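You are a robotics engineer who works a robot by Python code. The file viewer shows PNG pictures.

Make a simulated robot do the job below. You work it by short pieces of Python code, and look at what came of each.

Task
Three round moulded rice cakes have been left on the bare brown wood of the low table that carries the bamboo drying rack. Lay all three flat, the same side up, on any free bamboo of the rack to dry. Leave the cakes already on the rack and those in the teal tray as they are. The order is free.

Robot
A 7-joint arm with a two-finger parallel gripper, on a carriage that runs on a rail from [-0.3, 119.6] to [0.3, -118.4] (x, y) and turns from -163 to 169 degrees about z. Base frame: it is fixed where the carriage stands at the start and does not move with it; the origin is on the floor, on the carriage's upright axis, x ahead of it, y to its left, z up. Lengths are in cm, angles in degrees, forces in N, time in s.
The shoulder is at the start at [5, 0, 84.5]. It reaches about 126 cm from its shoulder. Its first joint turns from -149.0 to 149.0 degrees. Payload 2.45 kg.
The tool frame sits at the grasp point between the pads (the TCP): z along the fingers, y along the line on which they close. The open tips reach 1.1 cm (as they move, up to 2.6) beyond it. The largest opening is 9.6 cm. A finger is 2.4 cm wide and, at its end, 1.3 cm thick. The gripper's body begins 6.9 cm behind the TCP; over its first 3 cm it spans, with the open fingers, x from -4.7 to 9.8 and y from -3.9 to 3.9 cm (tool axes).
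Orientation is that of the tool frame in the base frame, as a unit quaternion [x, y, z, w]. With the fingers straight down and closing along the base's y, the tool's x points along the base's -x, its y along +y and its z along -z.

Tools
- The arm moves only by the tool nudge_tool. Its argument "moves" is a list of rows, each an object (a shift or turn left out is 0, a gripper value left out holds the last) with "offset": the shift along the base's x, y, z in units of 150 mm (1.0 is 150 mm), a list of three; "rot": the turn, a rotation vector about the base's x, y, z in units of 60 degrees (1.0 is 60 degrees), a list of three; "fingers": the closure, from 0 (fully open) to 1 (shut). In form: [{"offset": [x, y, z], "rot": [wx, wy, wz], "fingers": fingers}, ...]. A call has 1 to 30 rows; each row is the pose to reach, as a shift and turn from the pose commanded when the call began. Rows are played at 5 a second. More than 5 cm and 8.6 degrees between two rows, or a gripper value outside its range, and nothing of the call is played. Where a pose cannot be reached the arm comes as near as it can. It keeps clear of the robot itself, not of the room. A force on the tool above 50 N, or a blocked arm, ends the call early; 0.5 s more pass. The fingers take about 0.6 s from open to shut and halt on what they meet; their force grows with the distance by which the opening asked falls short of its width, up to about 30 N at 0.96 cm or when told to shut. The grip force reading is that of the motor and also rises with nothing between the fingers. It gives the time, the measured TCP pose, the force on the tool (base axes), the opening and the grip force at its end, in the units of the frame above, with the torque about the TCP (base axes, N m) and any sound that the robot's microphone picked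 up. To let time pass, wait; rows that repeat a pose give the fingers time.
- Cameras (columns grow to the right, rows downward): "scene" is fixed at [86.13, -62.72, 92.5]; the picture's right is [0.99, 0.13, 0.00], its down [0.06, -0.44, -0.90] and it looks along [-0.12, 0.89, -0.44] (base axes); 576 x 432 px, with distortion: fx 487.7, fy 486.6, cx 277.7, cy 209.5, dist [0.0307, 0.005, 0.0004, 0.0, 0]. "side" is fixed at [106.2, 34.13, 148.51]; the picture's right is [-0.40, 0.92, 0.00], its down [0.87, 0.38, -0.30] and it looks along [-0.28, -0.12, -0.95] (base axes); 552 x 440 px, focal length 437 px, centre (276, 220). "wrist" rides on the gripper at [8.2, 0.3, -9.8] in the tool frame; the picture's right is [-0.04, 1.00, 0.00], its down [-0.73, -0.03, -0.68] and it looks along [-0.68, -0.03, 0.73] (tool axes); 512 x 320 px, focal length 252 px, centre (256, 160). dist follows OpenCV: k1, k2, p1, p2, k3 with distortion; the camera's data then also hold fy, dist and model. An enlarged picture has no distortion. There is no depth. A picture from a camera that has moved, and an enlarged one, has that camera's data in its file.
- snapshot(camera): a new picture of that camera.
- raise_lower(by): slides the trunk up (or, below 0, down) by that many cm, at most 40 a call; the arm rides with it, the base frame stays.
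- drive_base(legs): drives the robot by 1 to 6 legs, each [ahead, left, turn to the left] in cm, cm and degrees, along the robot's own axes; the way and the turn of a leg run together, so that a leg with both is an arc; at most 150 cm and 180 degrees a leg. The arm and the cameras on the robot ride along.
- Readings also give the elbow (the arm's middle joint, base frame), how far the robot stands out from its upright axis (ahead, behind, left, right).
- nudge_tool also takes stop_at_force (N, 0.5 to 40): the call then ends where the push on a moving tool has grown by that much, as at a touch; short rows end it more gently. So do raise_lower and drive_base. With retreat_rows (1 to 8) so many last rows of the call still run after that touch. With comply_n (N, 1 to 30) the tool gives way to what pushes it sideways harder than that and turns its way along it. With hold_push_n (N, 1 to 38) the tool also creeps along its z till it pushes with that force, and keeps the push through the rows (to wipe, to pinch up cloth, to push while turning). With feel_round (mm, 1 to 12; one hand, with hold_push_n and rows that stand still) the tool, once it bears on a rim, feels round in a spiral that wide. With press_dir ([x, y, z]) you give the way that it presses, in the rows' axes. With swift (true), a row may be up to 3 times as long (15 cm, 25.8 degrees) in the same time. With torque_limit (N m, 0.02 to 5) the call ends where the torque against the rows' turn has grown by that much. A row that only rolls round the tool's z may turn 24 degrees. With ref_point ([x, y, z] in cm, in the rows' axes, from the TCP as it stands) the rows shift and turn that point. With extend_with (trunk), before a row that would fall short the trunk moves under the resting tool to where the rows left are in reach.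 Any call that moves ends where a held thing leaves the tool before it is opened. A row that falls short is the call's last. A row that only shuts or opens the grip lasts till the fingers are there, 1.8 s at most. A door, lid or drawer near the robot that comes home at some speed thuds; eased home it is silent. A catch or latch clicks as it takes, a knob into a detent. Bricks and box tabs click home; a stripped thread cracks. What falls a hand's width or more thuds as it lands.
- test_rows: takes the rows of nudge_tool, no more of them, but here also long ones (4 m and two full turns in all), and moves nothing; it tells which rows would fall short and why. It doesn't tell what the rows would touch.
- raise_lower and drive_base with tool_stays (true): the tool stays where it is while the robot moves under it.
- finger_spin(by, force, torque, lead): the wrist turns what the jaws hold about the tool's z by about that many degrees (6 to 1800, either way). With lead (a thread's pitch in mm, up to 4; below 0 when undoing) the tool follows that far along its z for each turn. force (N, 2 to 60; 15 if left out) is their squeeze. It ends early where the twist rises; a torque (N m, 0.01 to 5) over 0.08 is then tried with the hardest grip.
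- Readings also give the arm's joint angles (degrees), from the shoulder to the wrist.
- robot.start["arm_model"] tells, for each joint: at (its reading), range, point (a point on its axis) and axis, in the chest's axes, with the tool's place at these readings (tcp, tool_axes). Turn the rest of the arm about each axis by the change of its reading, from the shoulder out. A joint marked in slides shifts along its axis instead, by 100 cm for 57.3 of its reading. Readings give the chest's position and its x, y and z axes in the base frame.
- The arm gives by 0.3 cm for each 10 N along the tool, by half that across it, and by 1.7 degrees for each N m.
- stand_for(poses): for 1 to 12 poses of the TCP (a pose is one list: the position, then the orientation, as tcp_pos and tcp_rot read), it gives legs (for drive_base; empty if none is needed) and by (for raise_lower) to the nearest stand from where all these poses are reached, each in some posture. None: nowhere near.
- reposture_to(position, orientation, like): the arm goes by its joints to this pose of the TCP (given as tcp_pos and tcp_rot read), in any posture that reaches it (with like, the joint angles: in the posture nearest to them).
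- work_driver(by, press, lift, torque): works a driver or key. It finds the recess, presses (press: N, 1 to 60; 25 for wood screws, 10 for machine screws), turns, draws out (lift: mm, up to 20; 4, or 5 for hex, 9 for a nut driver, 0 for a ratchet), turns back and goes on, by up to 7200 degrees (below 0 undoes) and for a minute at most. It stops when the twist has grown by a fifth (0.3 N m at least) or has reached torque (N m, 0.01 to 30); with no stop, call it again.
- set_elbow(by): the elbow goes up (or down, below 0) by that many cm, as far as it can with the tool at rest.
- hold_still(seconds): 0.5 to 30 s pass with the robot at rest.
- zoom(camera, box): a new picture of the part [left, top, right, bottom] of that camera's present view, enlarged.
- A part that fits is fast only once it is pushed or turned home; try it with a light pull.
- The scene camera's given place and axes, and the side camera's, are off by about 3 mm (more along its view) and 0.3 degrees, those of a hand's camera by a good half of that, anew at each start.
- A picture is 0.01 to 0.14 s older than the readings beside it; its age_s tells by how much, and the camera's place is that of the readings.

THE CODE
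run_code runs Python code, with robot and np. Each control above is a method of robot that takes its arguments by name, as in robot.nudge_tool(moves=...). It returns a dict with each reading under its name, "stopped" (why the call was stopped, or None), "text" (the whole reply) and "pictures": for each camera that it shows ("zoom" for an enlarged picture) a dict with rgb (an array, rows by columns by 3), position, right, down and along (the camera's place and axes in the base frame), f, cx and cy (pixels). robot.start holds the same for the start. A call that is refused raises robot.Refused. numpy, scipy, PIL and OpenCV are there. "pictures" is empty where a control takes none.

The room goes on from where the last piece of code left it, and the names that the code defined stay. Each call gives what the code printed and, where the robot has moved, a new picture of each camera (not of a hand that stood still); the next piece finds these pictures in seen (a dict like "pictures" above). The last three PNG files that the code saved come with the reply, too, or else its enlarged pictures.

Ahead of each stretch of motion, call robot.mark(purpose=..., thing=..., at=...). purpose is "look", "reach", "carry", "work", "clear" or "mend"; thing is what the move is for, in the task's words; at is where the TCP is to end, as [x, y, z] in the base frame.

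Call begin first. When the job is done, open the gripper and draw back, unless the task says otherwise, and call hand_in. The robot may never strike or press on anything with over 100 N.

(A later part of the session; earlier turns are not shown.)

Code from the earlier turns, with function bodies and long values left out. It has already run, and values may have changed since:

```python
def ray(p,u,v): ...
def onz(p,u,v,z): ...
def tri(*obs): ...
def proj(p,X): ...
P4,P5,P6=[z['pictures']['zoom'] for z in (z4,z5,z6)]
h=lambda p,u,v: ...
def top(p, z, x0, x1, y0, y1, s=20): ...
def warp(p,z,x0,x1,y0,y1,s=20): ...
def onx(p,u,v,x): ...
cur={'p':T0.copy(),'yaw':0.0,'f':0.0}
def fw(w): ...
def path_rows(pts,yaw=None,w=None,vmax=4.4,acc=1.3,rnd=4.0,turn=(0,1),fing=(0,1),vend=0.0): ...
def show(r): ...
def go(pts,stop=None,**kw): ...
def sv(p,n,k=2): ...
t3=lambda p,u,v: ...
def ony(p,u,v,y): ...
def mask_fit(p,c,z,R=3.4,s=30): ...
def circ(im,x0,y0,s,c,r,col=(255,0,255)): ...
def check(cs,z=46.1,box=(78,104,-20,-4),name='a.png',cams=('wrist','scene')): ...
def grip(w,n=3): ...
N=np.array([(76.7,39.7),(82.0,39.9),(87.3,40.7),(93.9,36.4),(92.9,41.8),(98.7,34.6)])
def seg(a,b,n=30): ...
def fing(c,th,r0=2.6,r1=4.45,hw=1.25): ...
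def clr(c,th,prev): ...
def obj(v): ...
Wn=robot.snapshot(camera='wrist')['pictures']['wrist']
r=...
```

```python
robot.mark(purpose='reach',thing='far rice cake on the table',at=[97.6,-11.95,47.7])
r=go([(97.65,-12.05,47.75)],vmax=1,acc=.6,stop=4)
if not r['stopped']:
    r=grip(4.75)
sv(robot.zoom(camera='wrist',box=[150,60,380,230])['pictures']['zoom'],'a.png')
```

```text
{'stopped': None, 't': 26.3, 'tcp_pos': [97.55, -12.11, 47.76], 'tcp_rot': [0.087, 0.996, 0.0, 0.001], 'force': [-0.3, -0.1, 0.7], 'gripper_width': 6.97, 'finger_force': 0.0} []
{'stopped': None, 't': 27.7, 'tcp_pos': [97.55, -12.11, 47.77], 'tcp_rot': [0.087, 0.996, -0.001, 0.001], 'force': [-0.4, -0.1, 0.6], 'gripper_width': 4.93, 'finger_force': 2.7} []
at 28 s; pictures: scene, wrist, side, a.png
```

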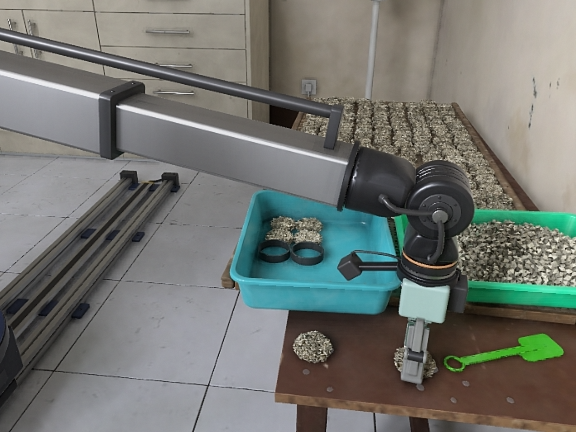

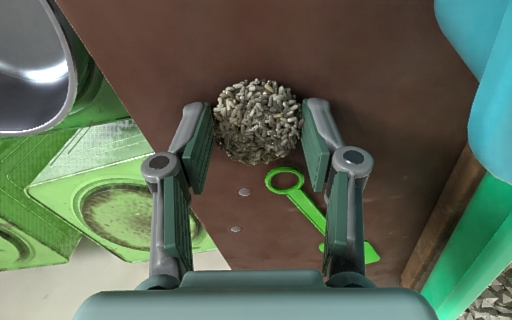

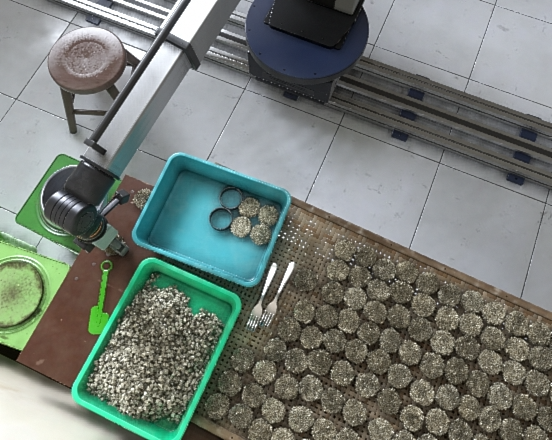

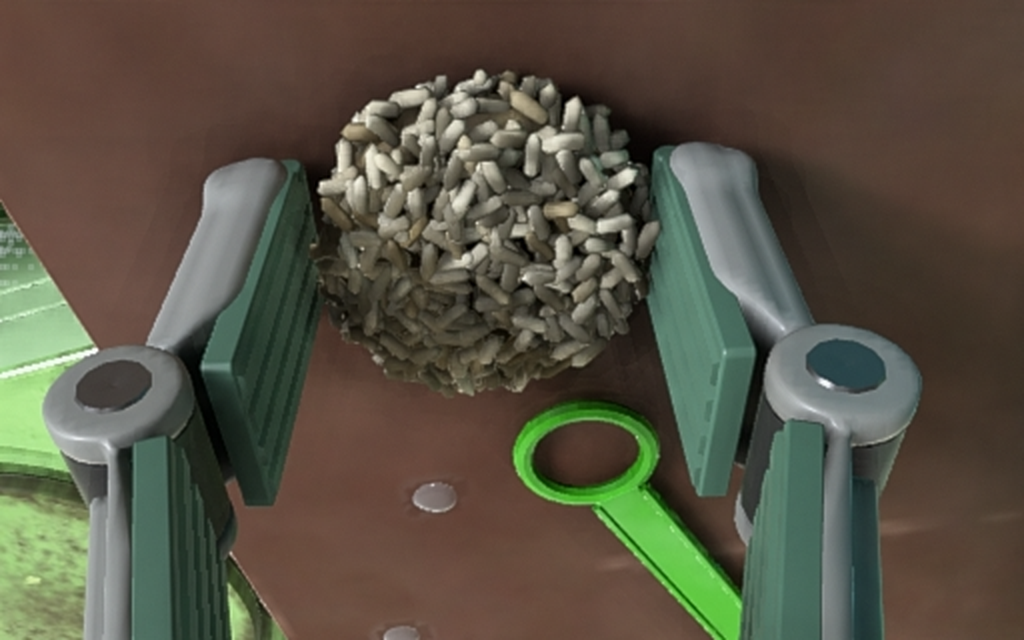

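```python
r=grip(4.43,n=1)
if r['finger_force']>4 and r['gripper_width']>4.5:
    robot.mark(purpose='carry',thing='far rice cake',at=[81.5,32.2,49.6])
    r=go([(97.6,-12.2,60),(81.5,32.2,60),(81.5,32.2,51.0)],yaw=-8,rnd=5.5,vmax=4.2,acc=1.1,turn=(.2,.85))
    check([(87.45,33.9),(81.5,32.2),(75.5,31.2)]+[tuple(n) for n in N],z=47.6,box=(72,96,22,44),cams=('wrist','side'))
```

```text
{'stopped': None, 't': 28.3, 'tcp_pos': [97.55, -12.11, 47.77], 'tcp_rot': [0.087, 0.996, -0.001, 0.001], 'force': [0.0, -0.3, 0.5], 'gripper_width': 4.93, 'finger_force': 10.6} []
{'stopped': None, 't': 32.7, 'tcp_pos': [81.53, 32.2, 51.03], 'tcp_rot': [0.069, 0.998, 0.001, -0.001], 'force': [0.6, -0.1, 0.0], 'gripper_width': 4.93, 'finger_force': 10.2} []
at 33 s; pictures: scene, wrist, side, a.png
```

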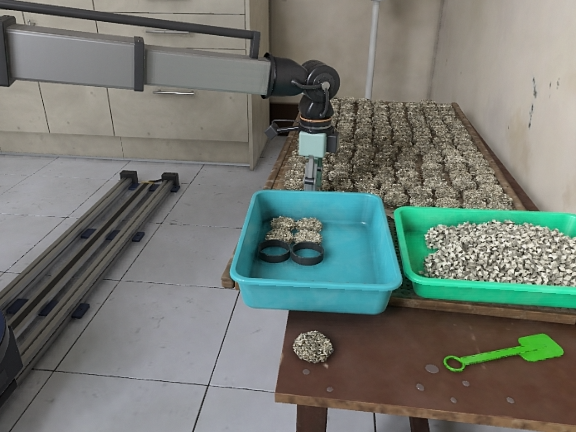

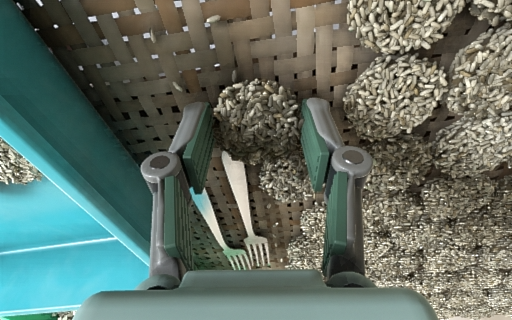

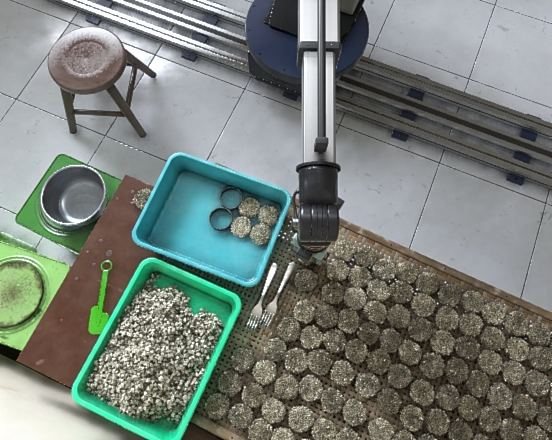

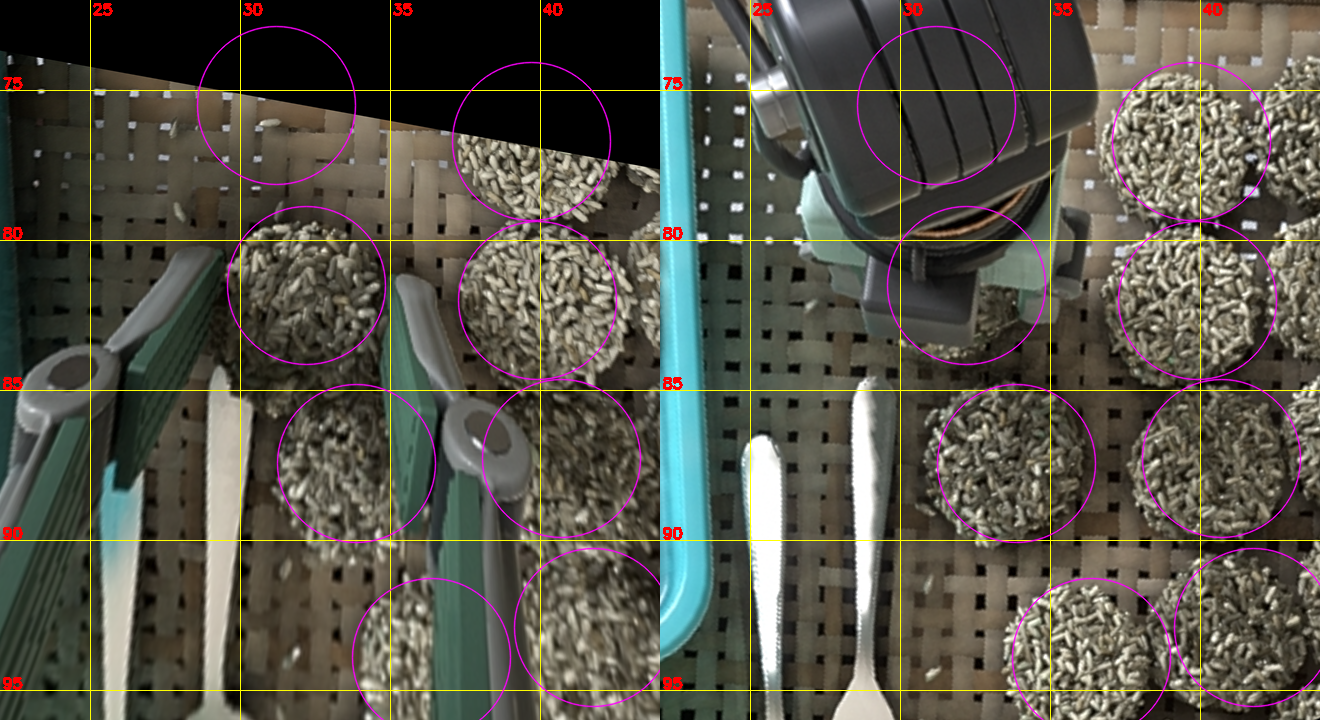

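```python
robot.mark(purpose='carry',thing='far rice cake',at=[81.5,32.2,49.6])
r=go([(81.5,32.2,49.1)],vmax=.45,acc=.6,stop=2.5)
if r['stopped'] and r['tcp_pos'][2]<49.9:
    robot.mark(purpose='clear',thing='far rice cake',at=[81.5,32.2,55])
    r=grip(6.0,n=2)
    if r['gripper_width']>5.7:
        robot.mark(purpose='reach',thing='last rice cake on the table',at=[84.1,-11.2,50.2])
        p=cur['p']
        r=go([(p[0],p[1],59.5),(84.1,-11.3,59.5),(84.1,-11.3,50.2)],yaw=-90,w=7.0,rnd=4.5,vmax=4.2,acc=1.2,turn=(.16,.78),fing=(.25,.6))
        check([(84.1,-11.1)],box=(76,92,-20,-4))
        sv(robot.zoom(camera='side',box=[260,210,370,320])['pictures']['zoom'],'b.png')
```

```text
{'stopped': "stopped in row 5: the force on the tool changed by as much as was asked; the commanded pose now lies on the row's line, as far along as the tool got", 't': 34.3, 'tcp_pos': [81.51, 32.18, 49.81], 'tcp_rot': [0.069, 0.998, 0.001, -0.001], 'force': [-0.4, 0.5, -0.2], 'gripper_width': 4.93, 'finger_force': 10.4} []
{'stopped': None, 't': 35.4, 'tcp_pos': [81.51, 32.18, 49.83], 'tcp_rot': [0.069, 0.998, 0.001, -0.001], 'force': [0.1, 0.3, 0.3], 'gripper_width': 6.0, 'finger_force': 0.1} []
{'stopped': None, 't': 40.2, 'tcp_pos': [84.08, -11.16, 50.19], 'tcp_rot': [0.707, 0.708, 0.0, 0.001], 'force': [0.3, -0.3, -0.3], 'gripper_width': 7.02, 'finger_force': 0.1} []
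at 40 s; pictures: scene, wrist, side, a.png, b.png
```

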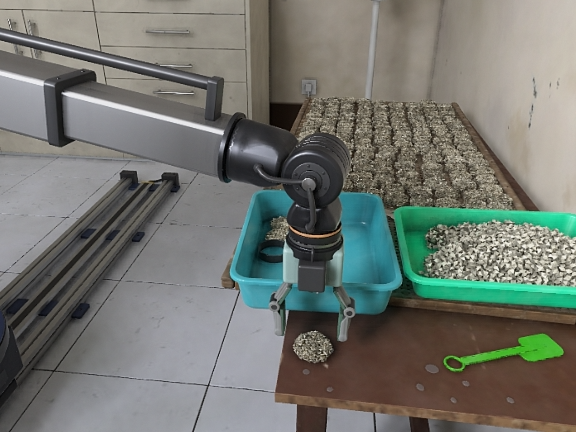

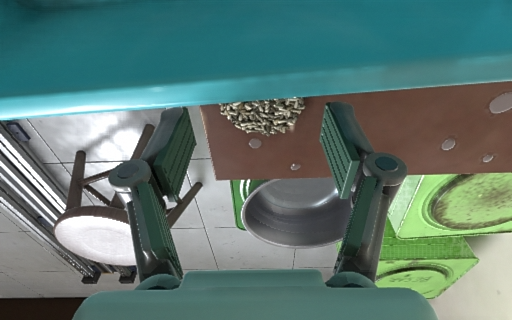

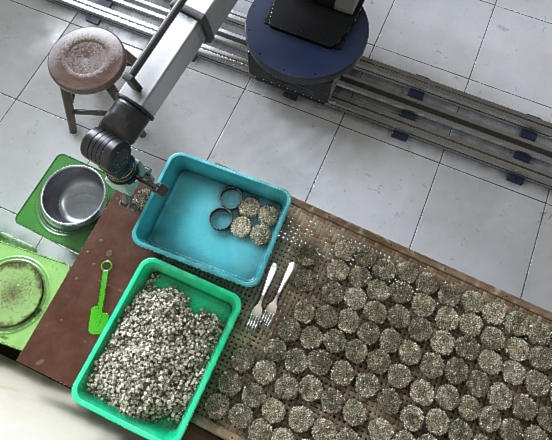

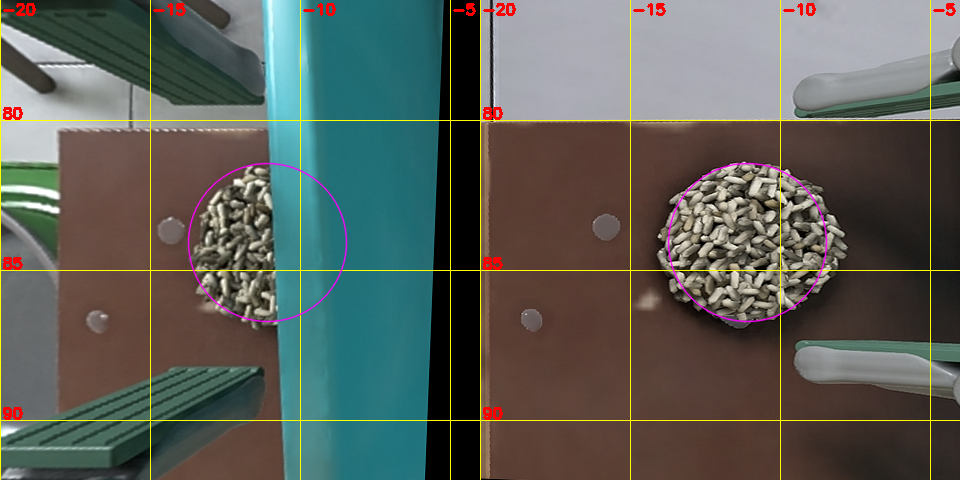

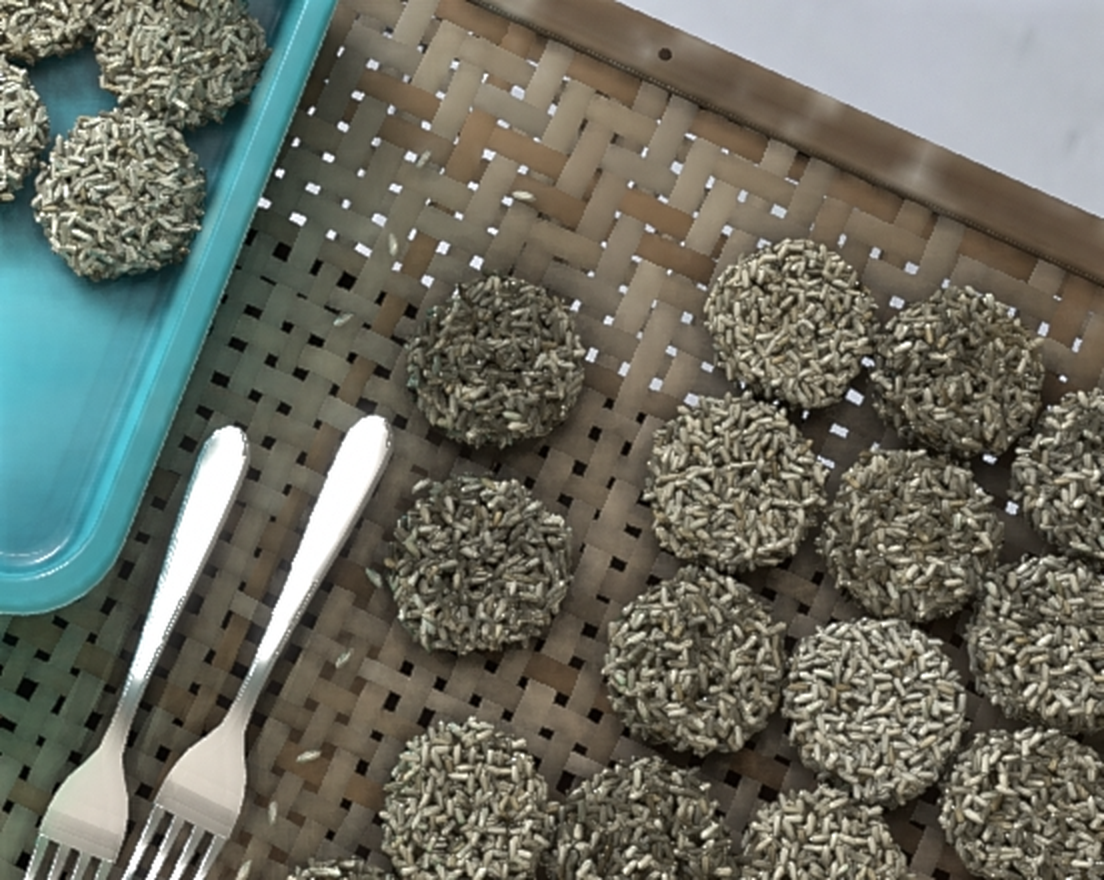

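```python
robot.mark(purpose='reach',thing='last rice cake on the table',at=[84.2,-11.0,47.7])
r=go([(84.2,-11.1,47.75)],vmax=1,acc=.6,stop=4)
if not r['stopped']:
    r=grip(4.65)
sv(robot.zoom(camera='wrist',box=[150,60,380,230])['pictures']['zoom'],'a.png')
sv(robot.zoom(camera='scene',box=[265,290,365,380])['pictures']['zoom'],'b.png')
```

```text
{'stopped': None, 't': 41.8, 'tcp_pos': [84.2, -10.99, 47.67], 'tcp_rot': [0.707, 0.708, 0.0, 0.001], 'force': [0.4, 0.5, 0.1], 'gripper_width': 7.02, 'finger_force': 0.0} []
{'stopped': None, 't': 43.0, 'tcp_pos': [84.2, -10.99, 47.68], 'tcp_rot': [0.707, 0.708, 0.0, 0.001], 'force': [0.2, 0.5, 0.7], 'gripper_width': 4.97, 'finger_force': 8.8} []
at 43 s; pictures: scene, wrist, side, a.png, b.png
```

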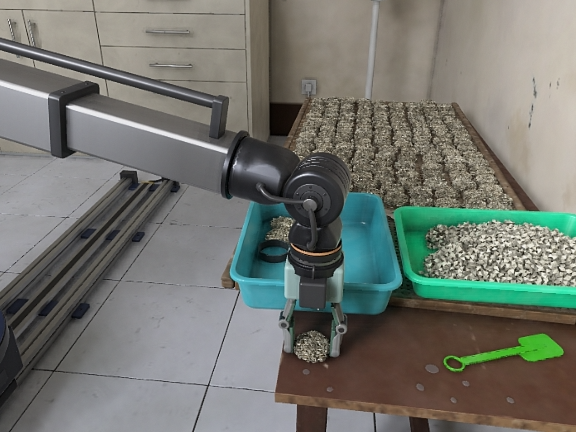

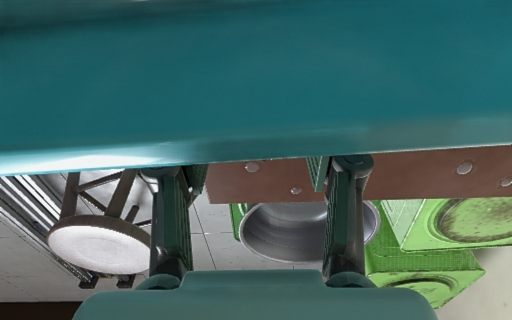

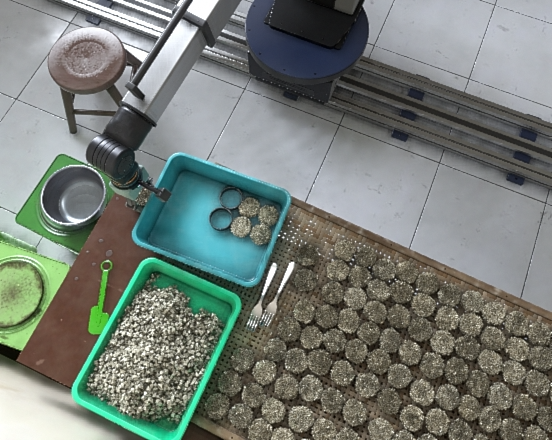

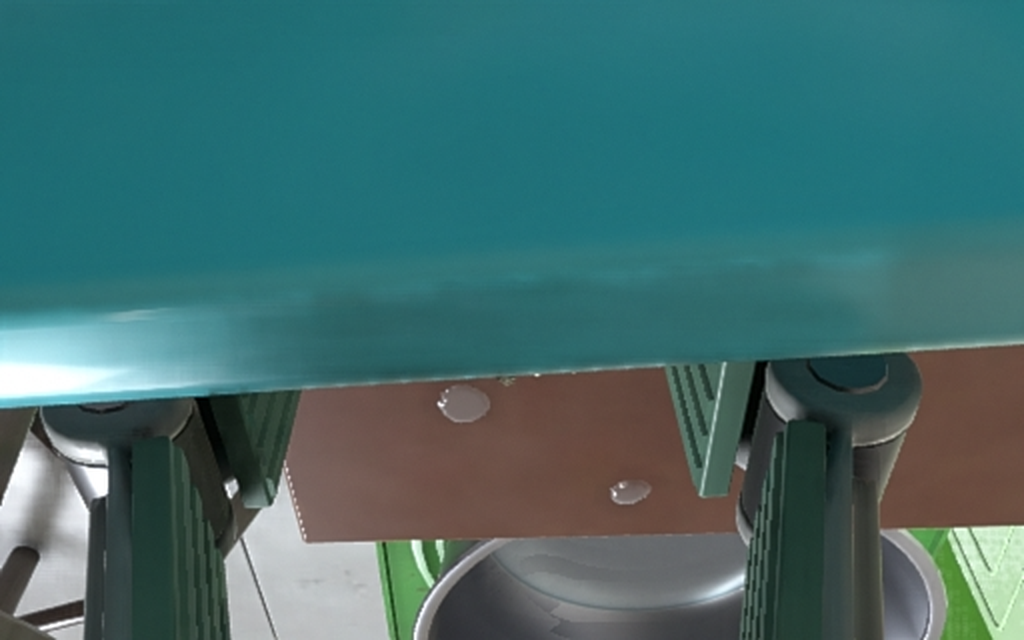

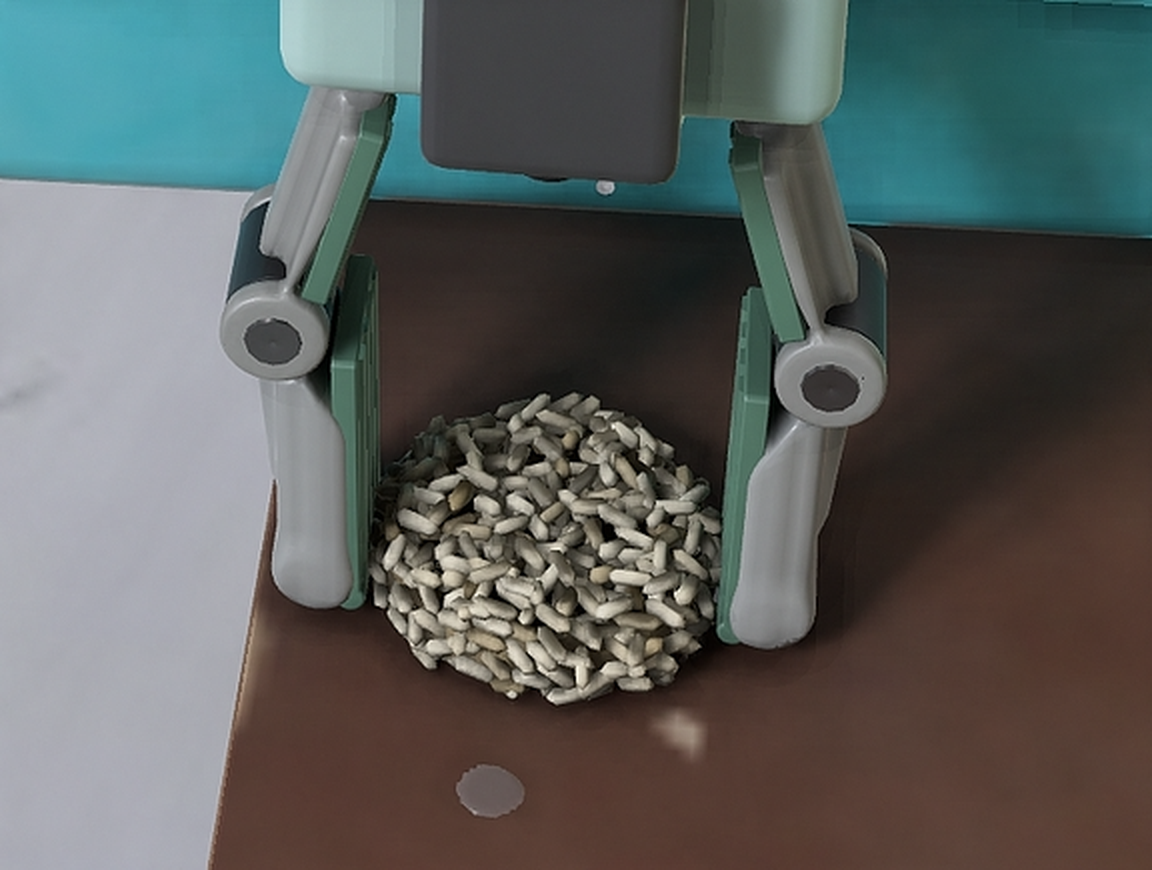

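```python
robot.mark(purpose='carry',thing='last rice cake',at=[75.6,31.3,49.6])
r=go([(84.2,-12.9,60),(75.6,31.3,60),(75.6,31.3,51.0)],yaw=-6,rnd=5,vmax=4.0,acc=1.1,turn=(.22,.85))
check([(87.45,33.9),(81.5,32.2),(75.6,31.3)]+[tuple(n) for n in N],z=47.6,box=(68,92,22,44),cams=('wrist','side'))
```

```text
{'stopped': None, 't': 47.6, 'tcp_pos': [75.52, 31.26, 50.89], 'tcp_rot': [0.052, 0.999, -0.002, 0.001], 'force': [0.7, -0.4, -1.5], 'gripper_width': 4.97, 'finger_force': 9.0} []
at 48 s; pictures: scene, wrist, side, a.png
```

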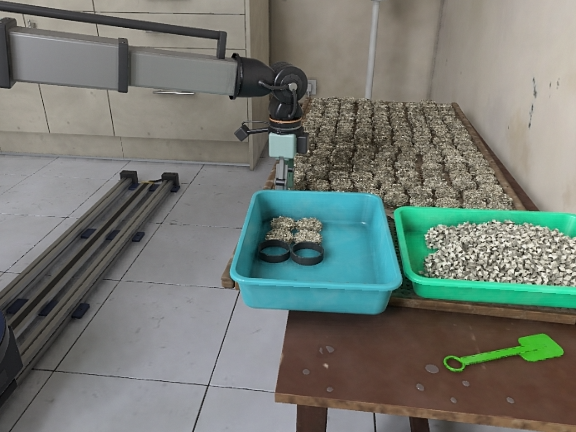

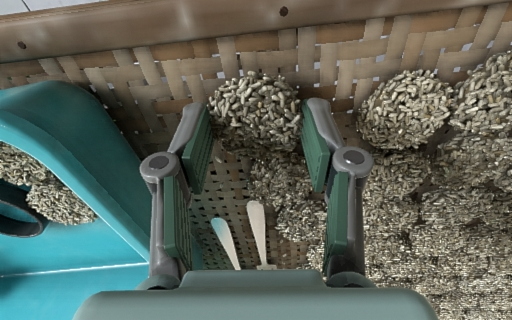

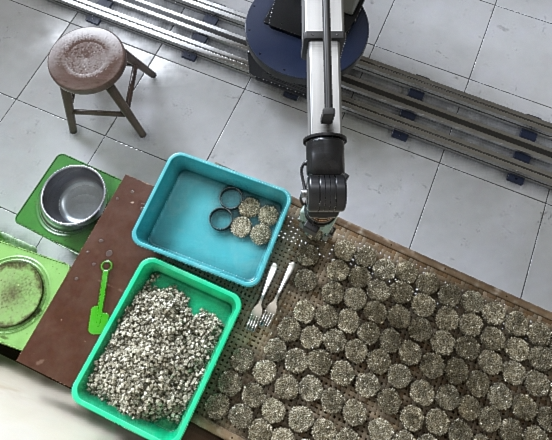

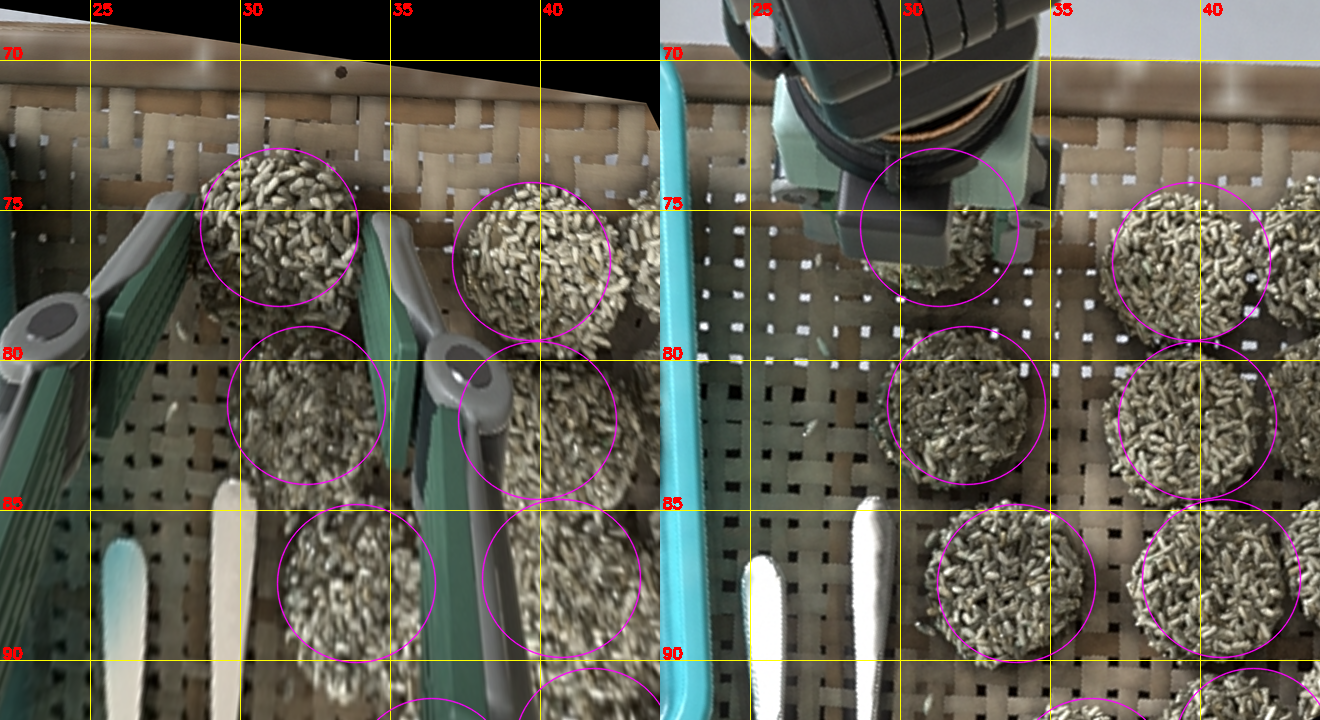

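```python
robot.mark(purpose='carry',thing='last rice cake',at=[75.7,31.3,49.6])
r=go([(75.8,31.3,49.1)],vmax=.45,acc=.6,stop=2.5)
if r['stopped'] and r['tcp_pos'][2]<49.95:
    robot.mark(purpose='clear',thing='last rice cake',at=[66,32,70])
    r=grip(6.1,n=2)
    if r['gripper_width']>5.8:
        p=cur['p']
        r=go([(p[0],p[1],61),(66,32,70)],w=9.6,rnd=5,vmax=4,acc=1.1,fing=(.5,1))
        sv(robot.zoom(camera='side',box=[260,210,370,320])['pictures']['zoom'],'a.png')
        sv(robot.zoom(camera='wrist',box=[170,20,340,180])['pictures']['zoom'],'b.png')
```

```text
{'stopped': "stopped in row 5: the force on the tool changed by as much as was asked; the commanded pose now lies on the row's line, as far along as the tool got", 't': 49.8, 'tcp_pos': [75.68, 31.44, 49.64], 'tcp_rot': [0.053, 0.999, -0.001, 0.001], 'force': [-0.2, 0.3, 1.0], 'gripper_width': 4.97, 'finger_force': 8.6} []
{'stopped': None, 't': 50.9, 'tcp_pos': [75.68, 31.44, 49.64], 'tcp_rot': [0.053, 0.999, -0.001, 0.001], 'force': [-0.6, -0.1, 0.0], 'gripper_width': 6.07, 'finger_force': 0.0} []
{'stopped': None, 't': 53.7, 'tcp_pos': [66.03, 31.87, 69.82], 'tcp_rot': [0.053, 0.999, -0.002, 0.0], 'force': [-1.1, -0.7, 0.4], 'gripper_width': 9.59, 'finger_force': 0.0} []
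at 54 s; pictures: scene, wrist, side, a.png, b.png
```

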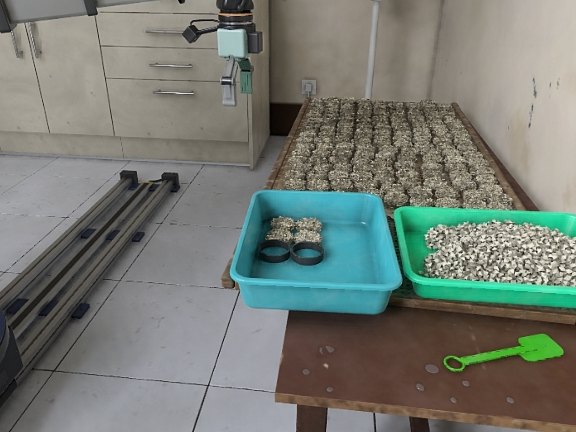

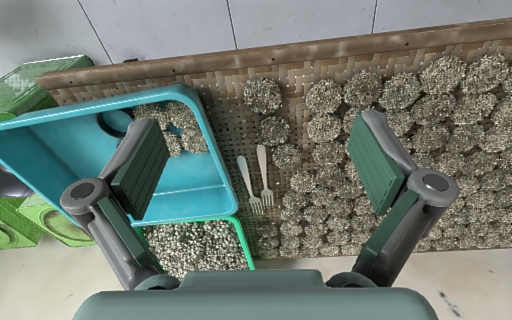

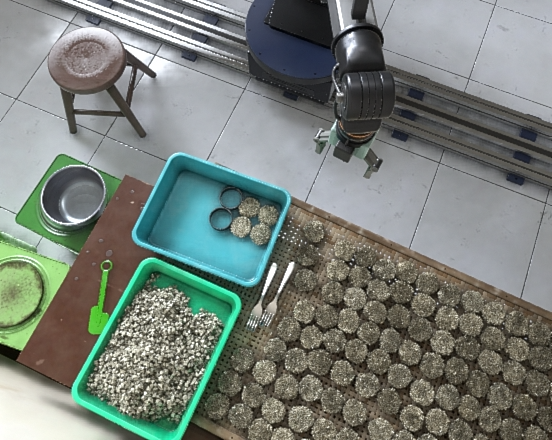

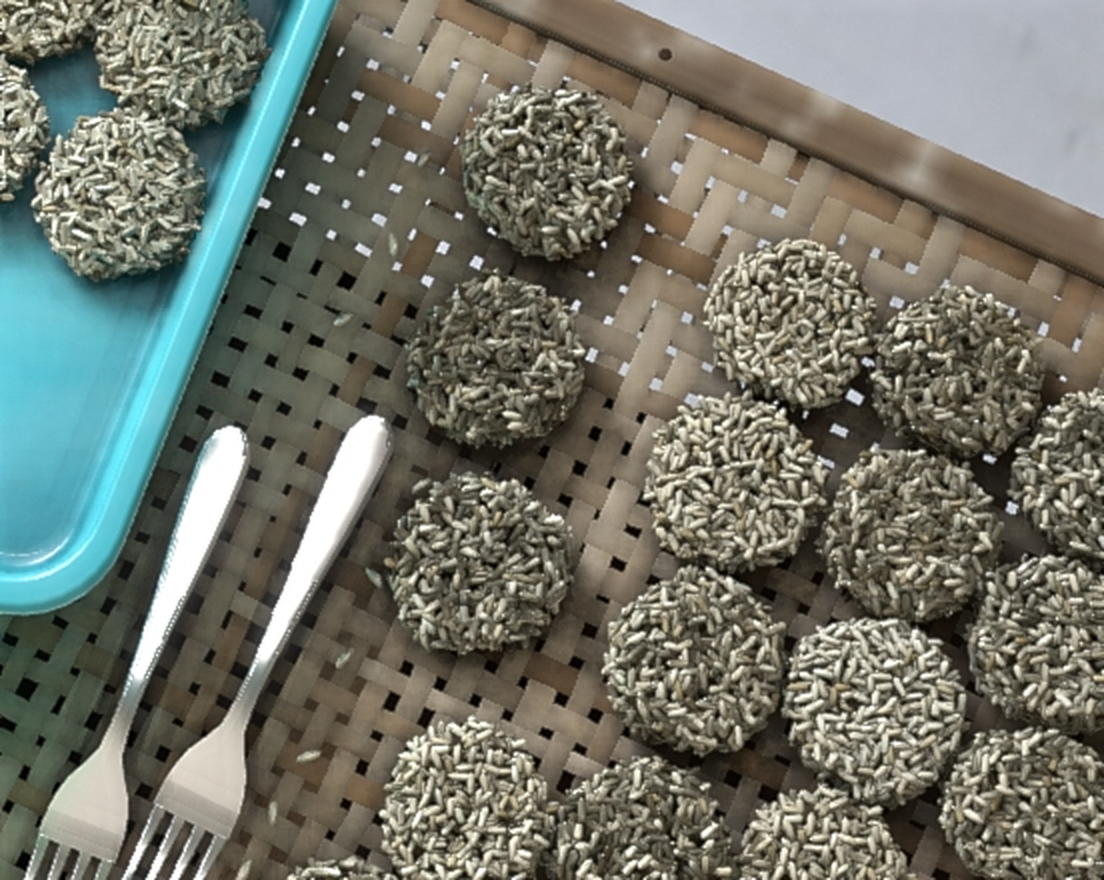

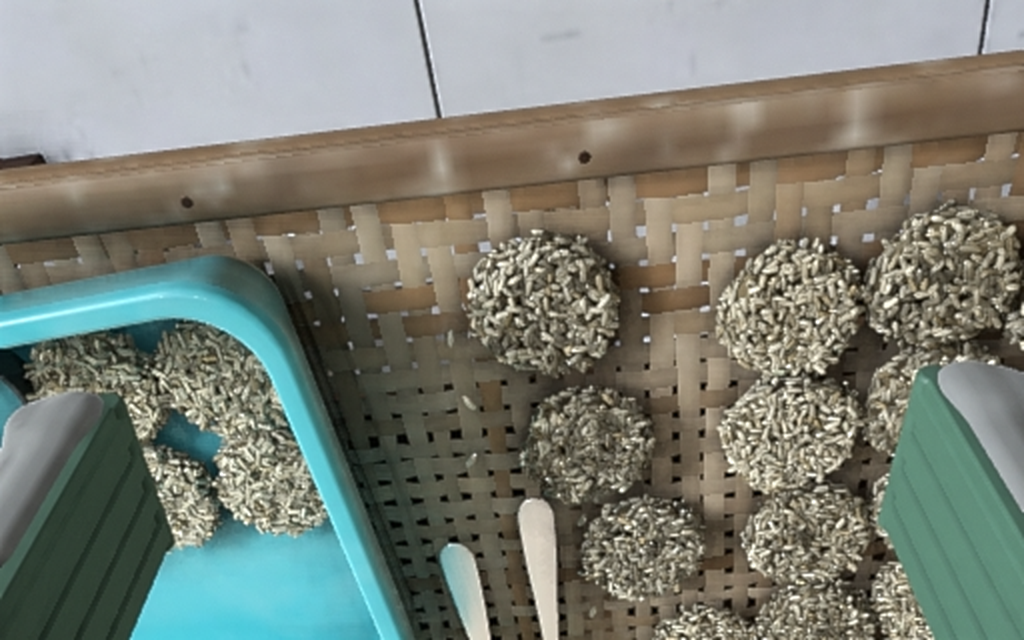

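Request:
hand_in()

```text
Handed in.
```

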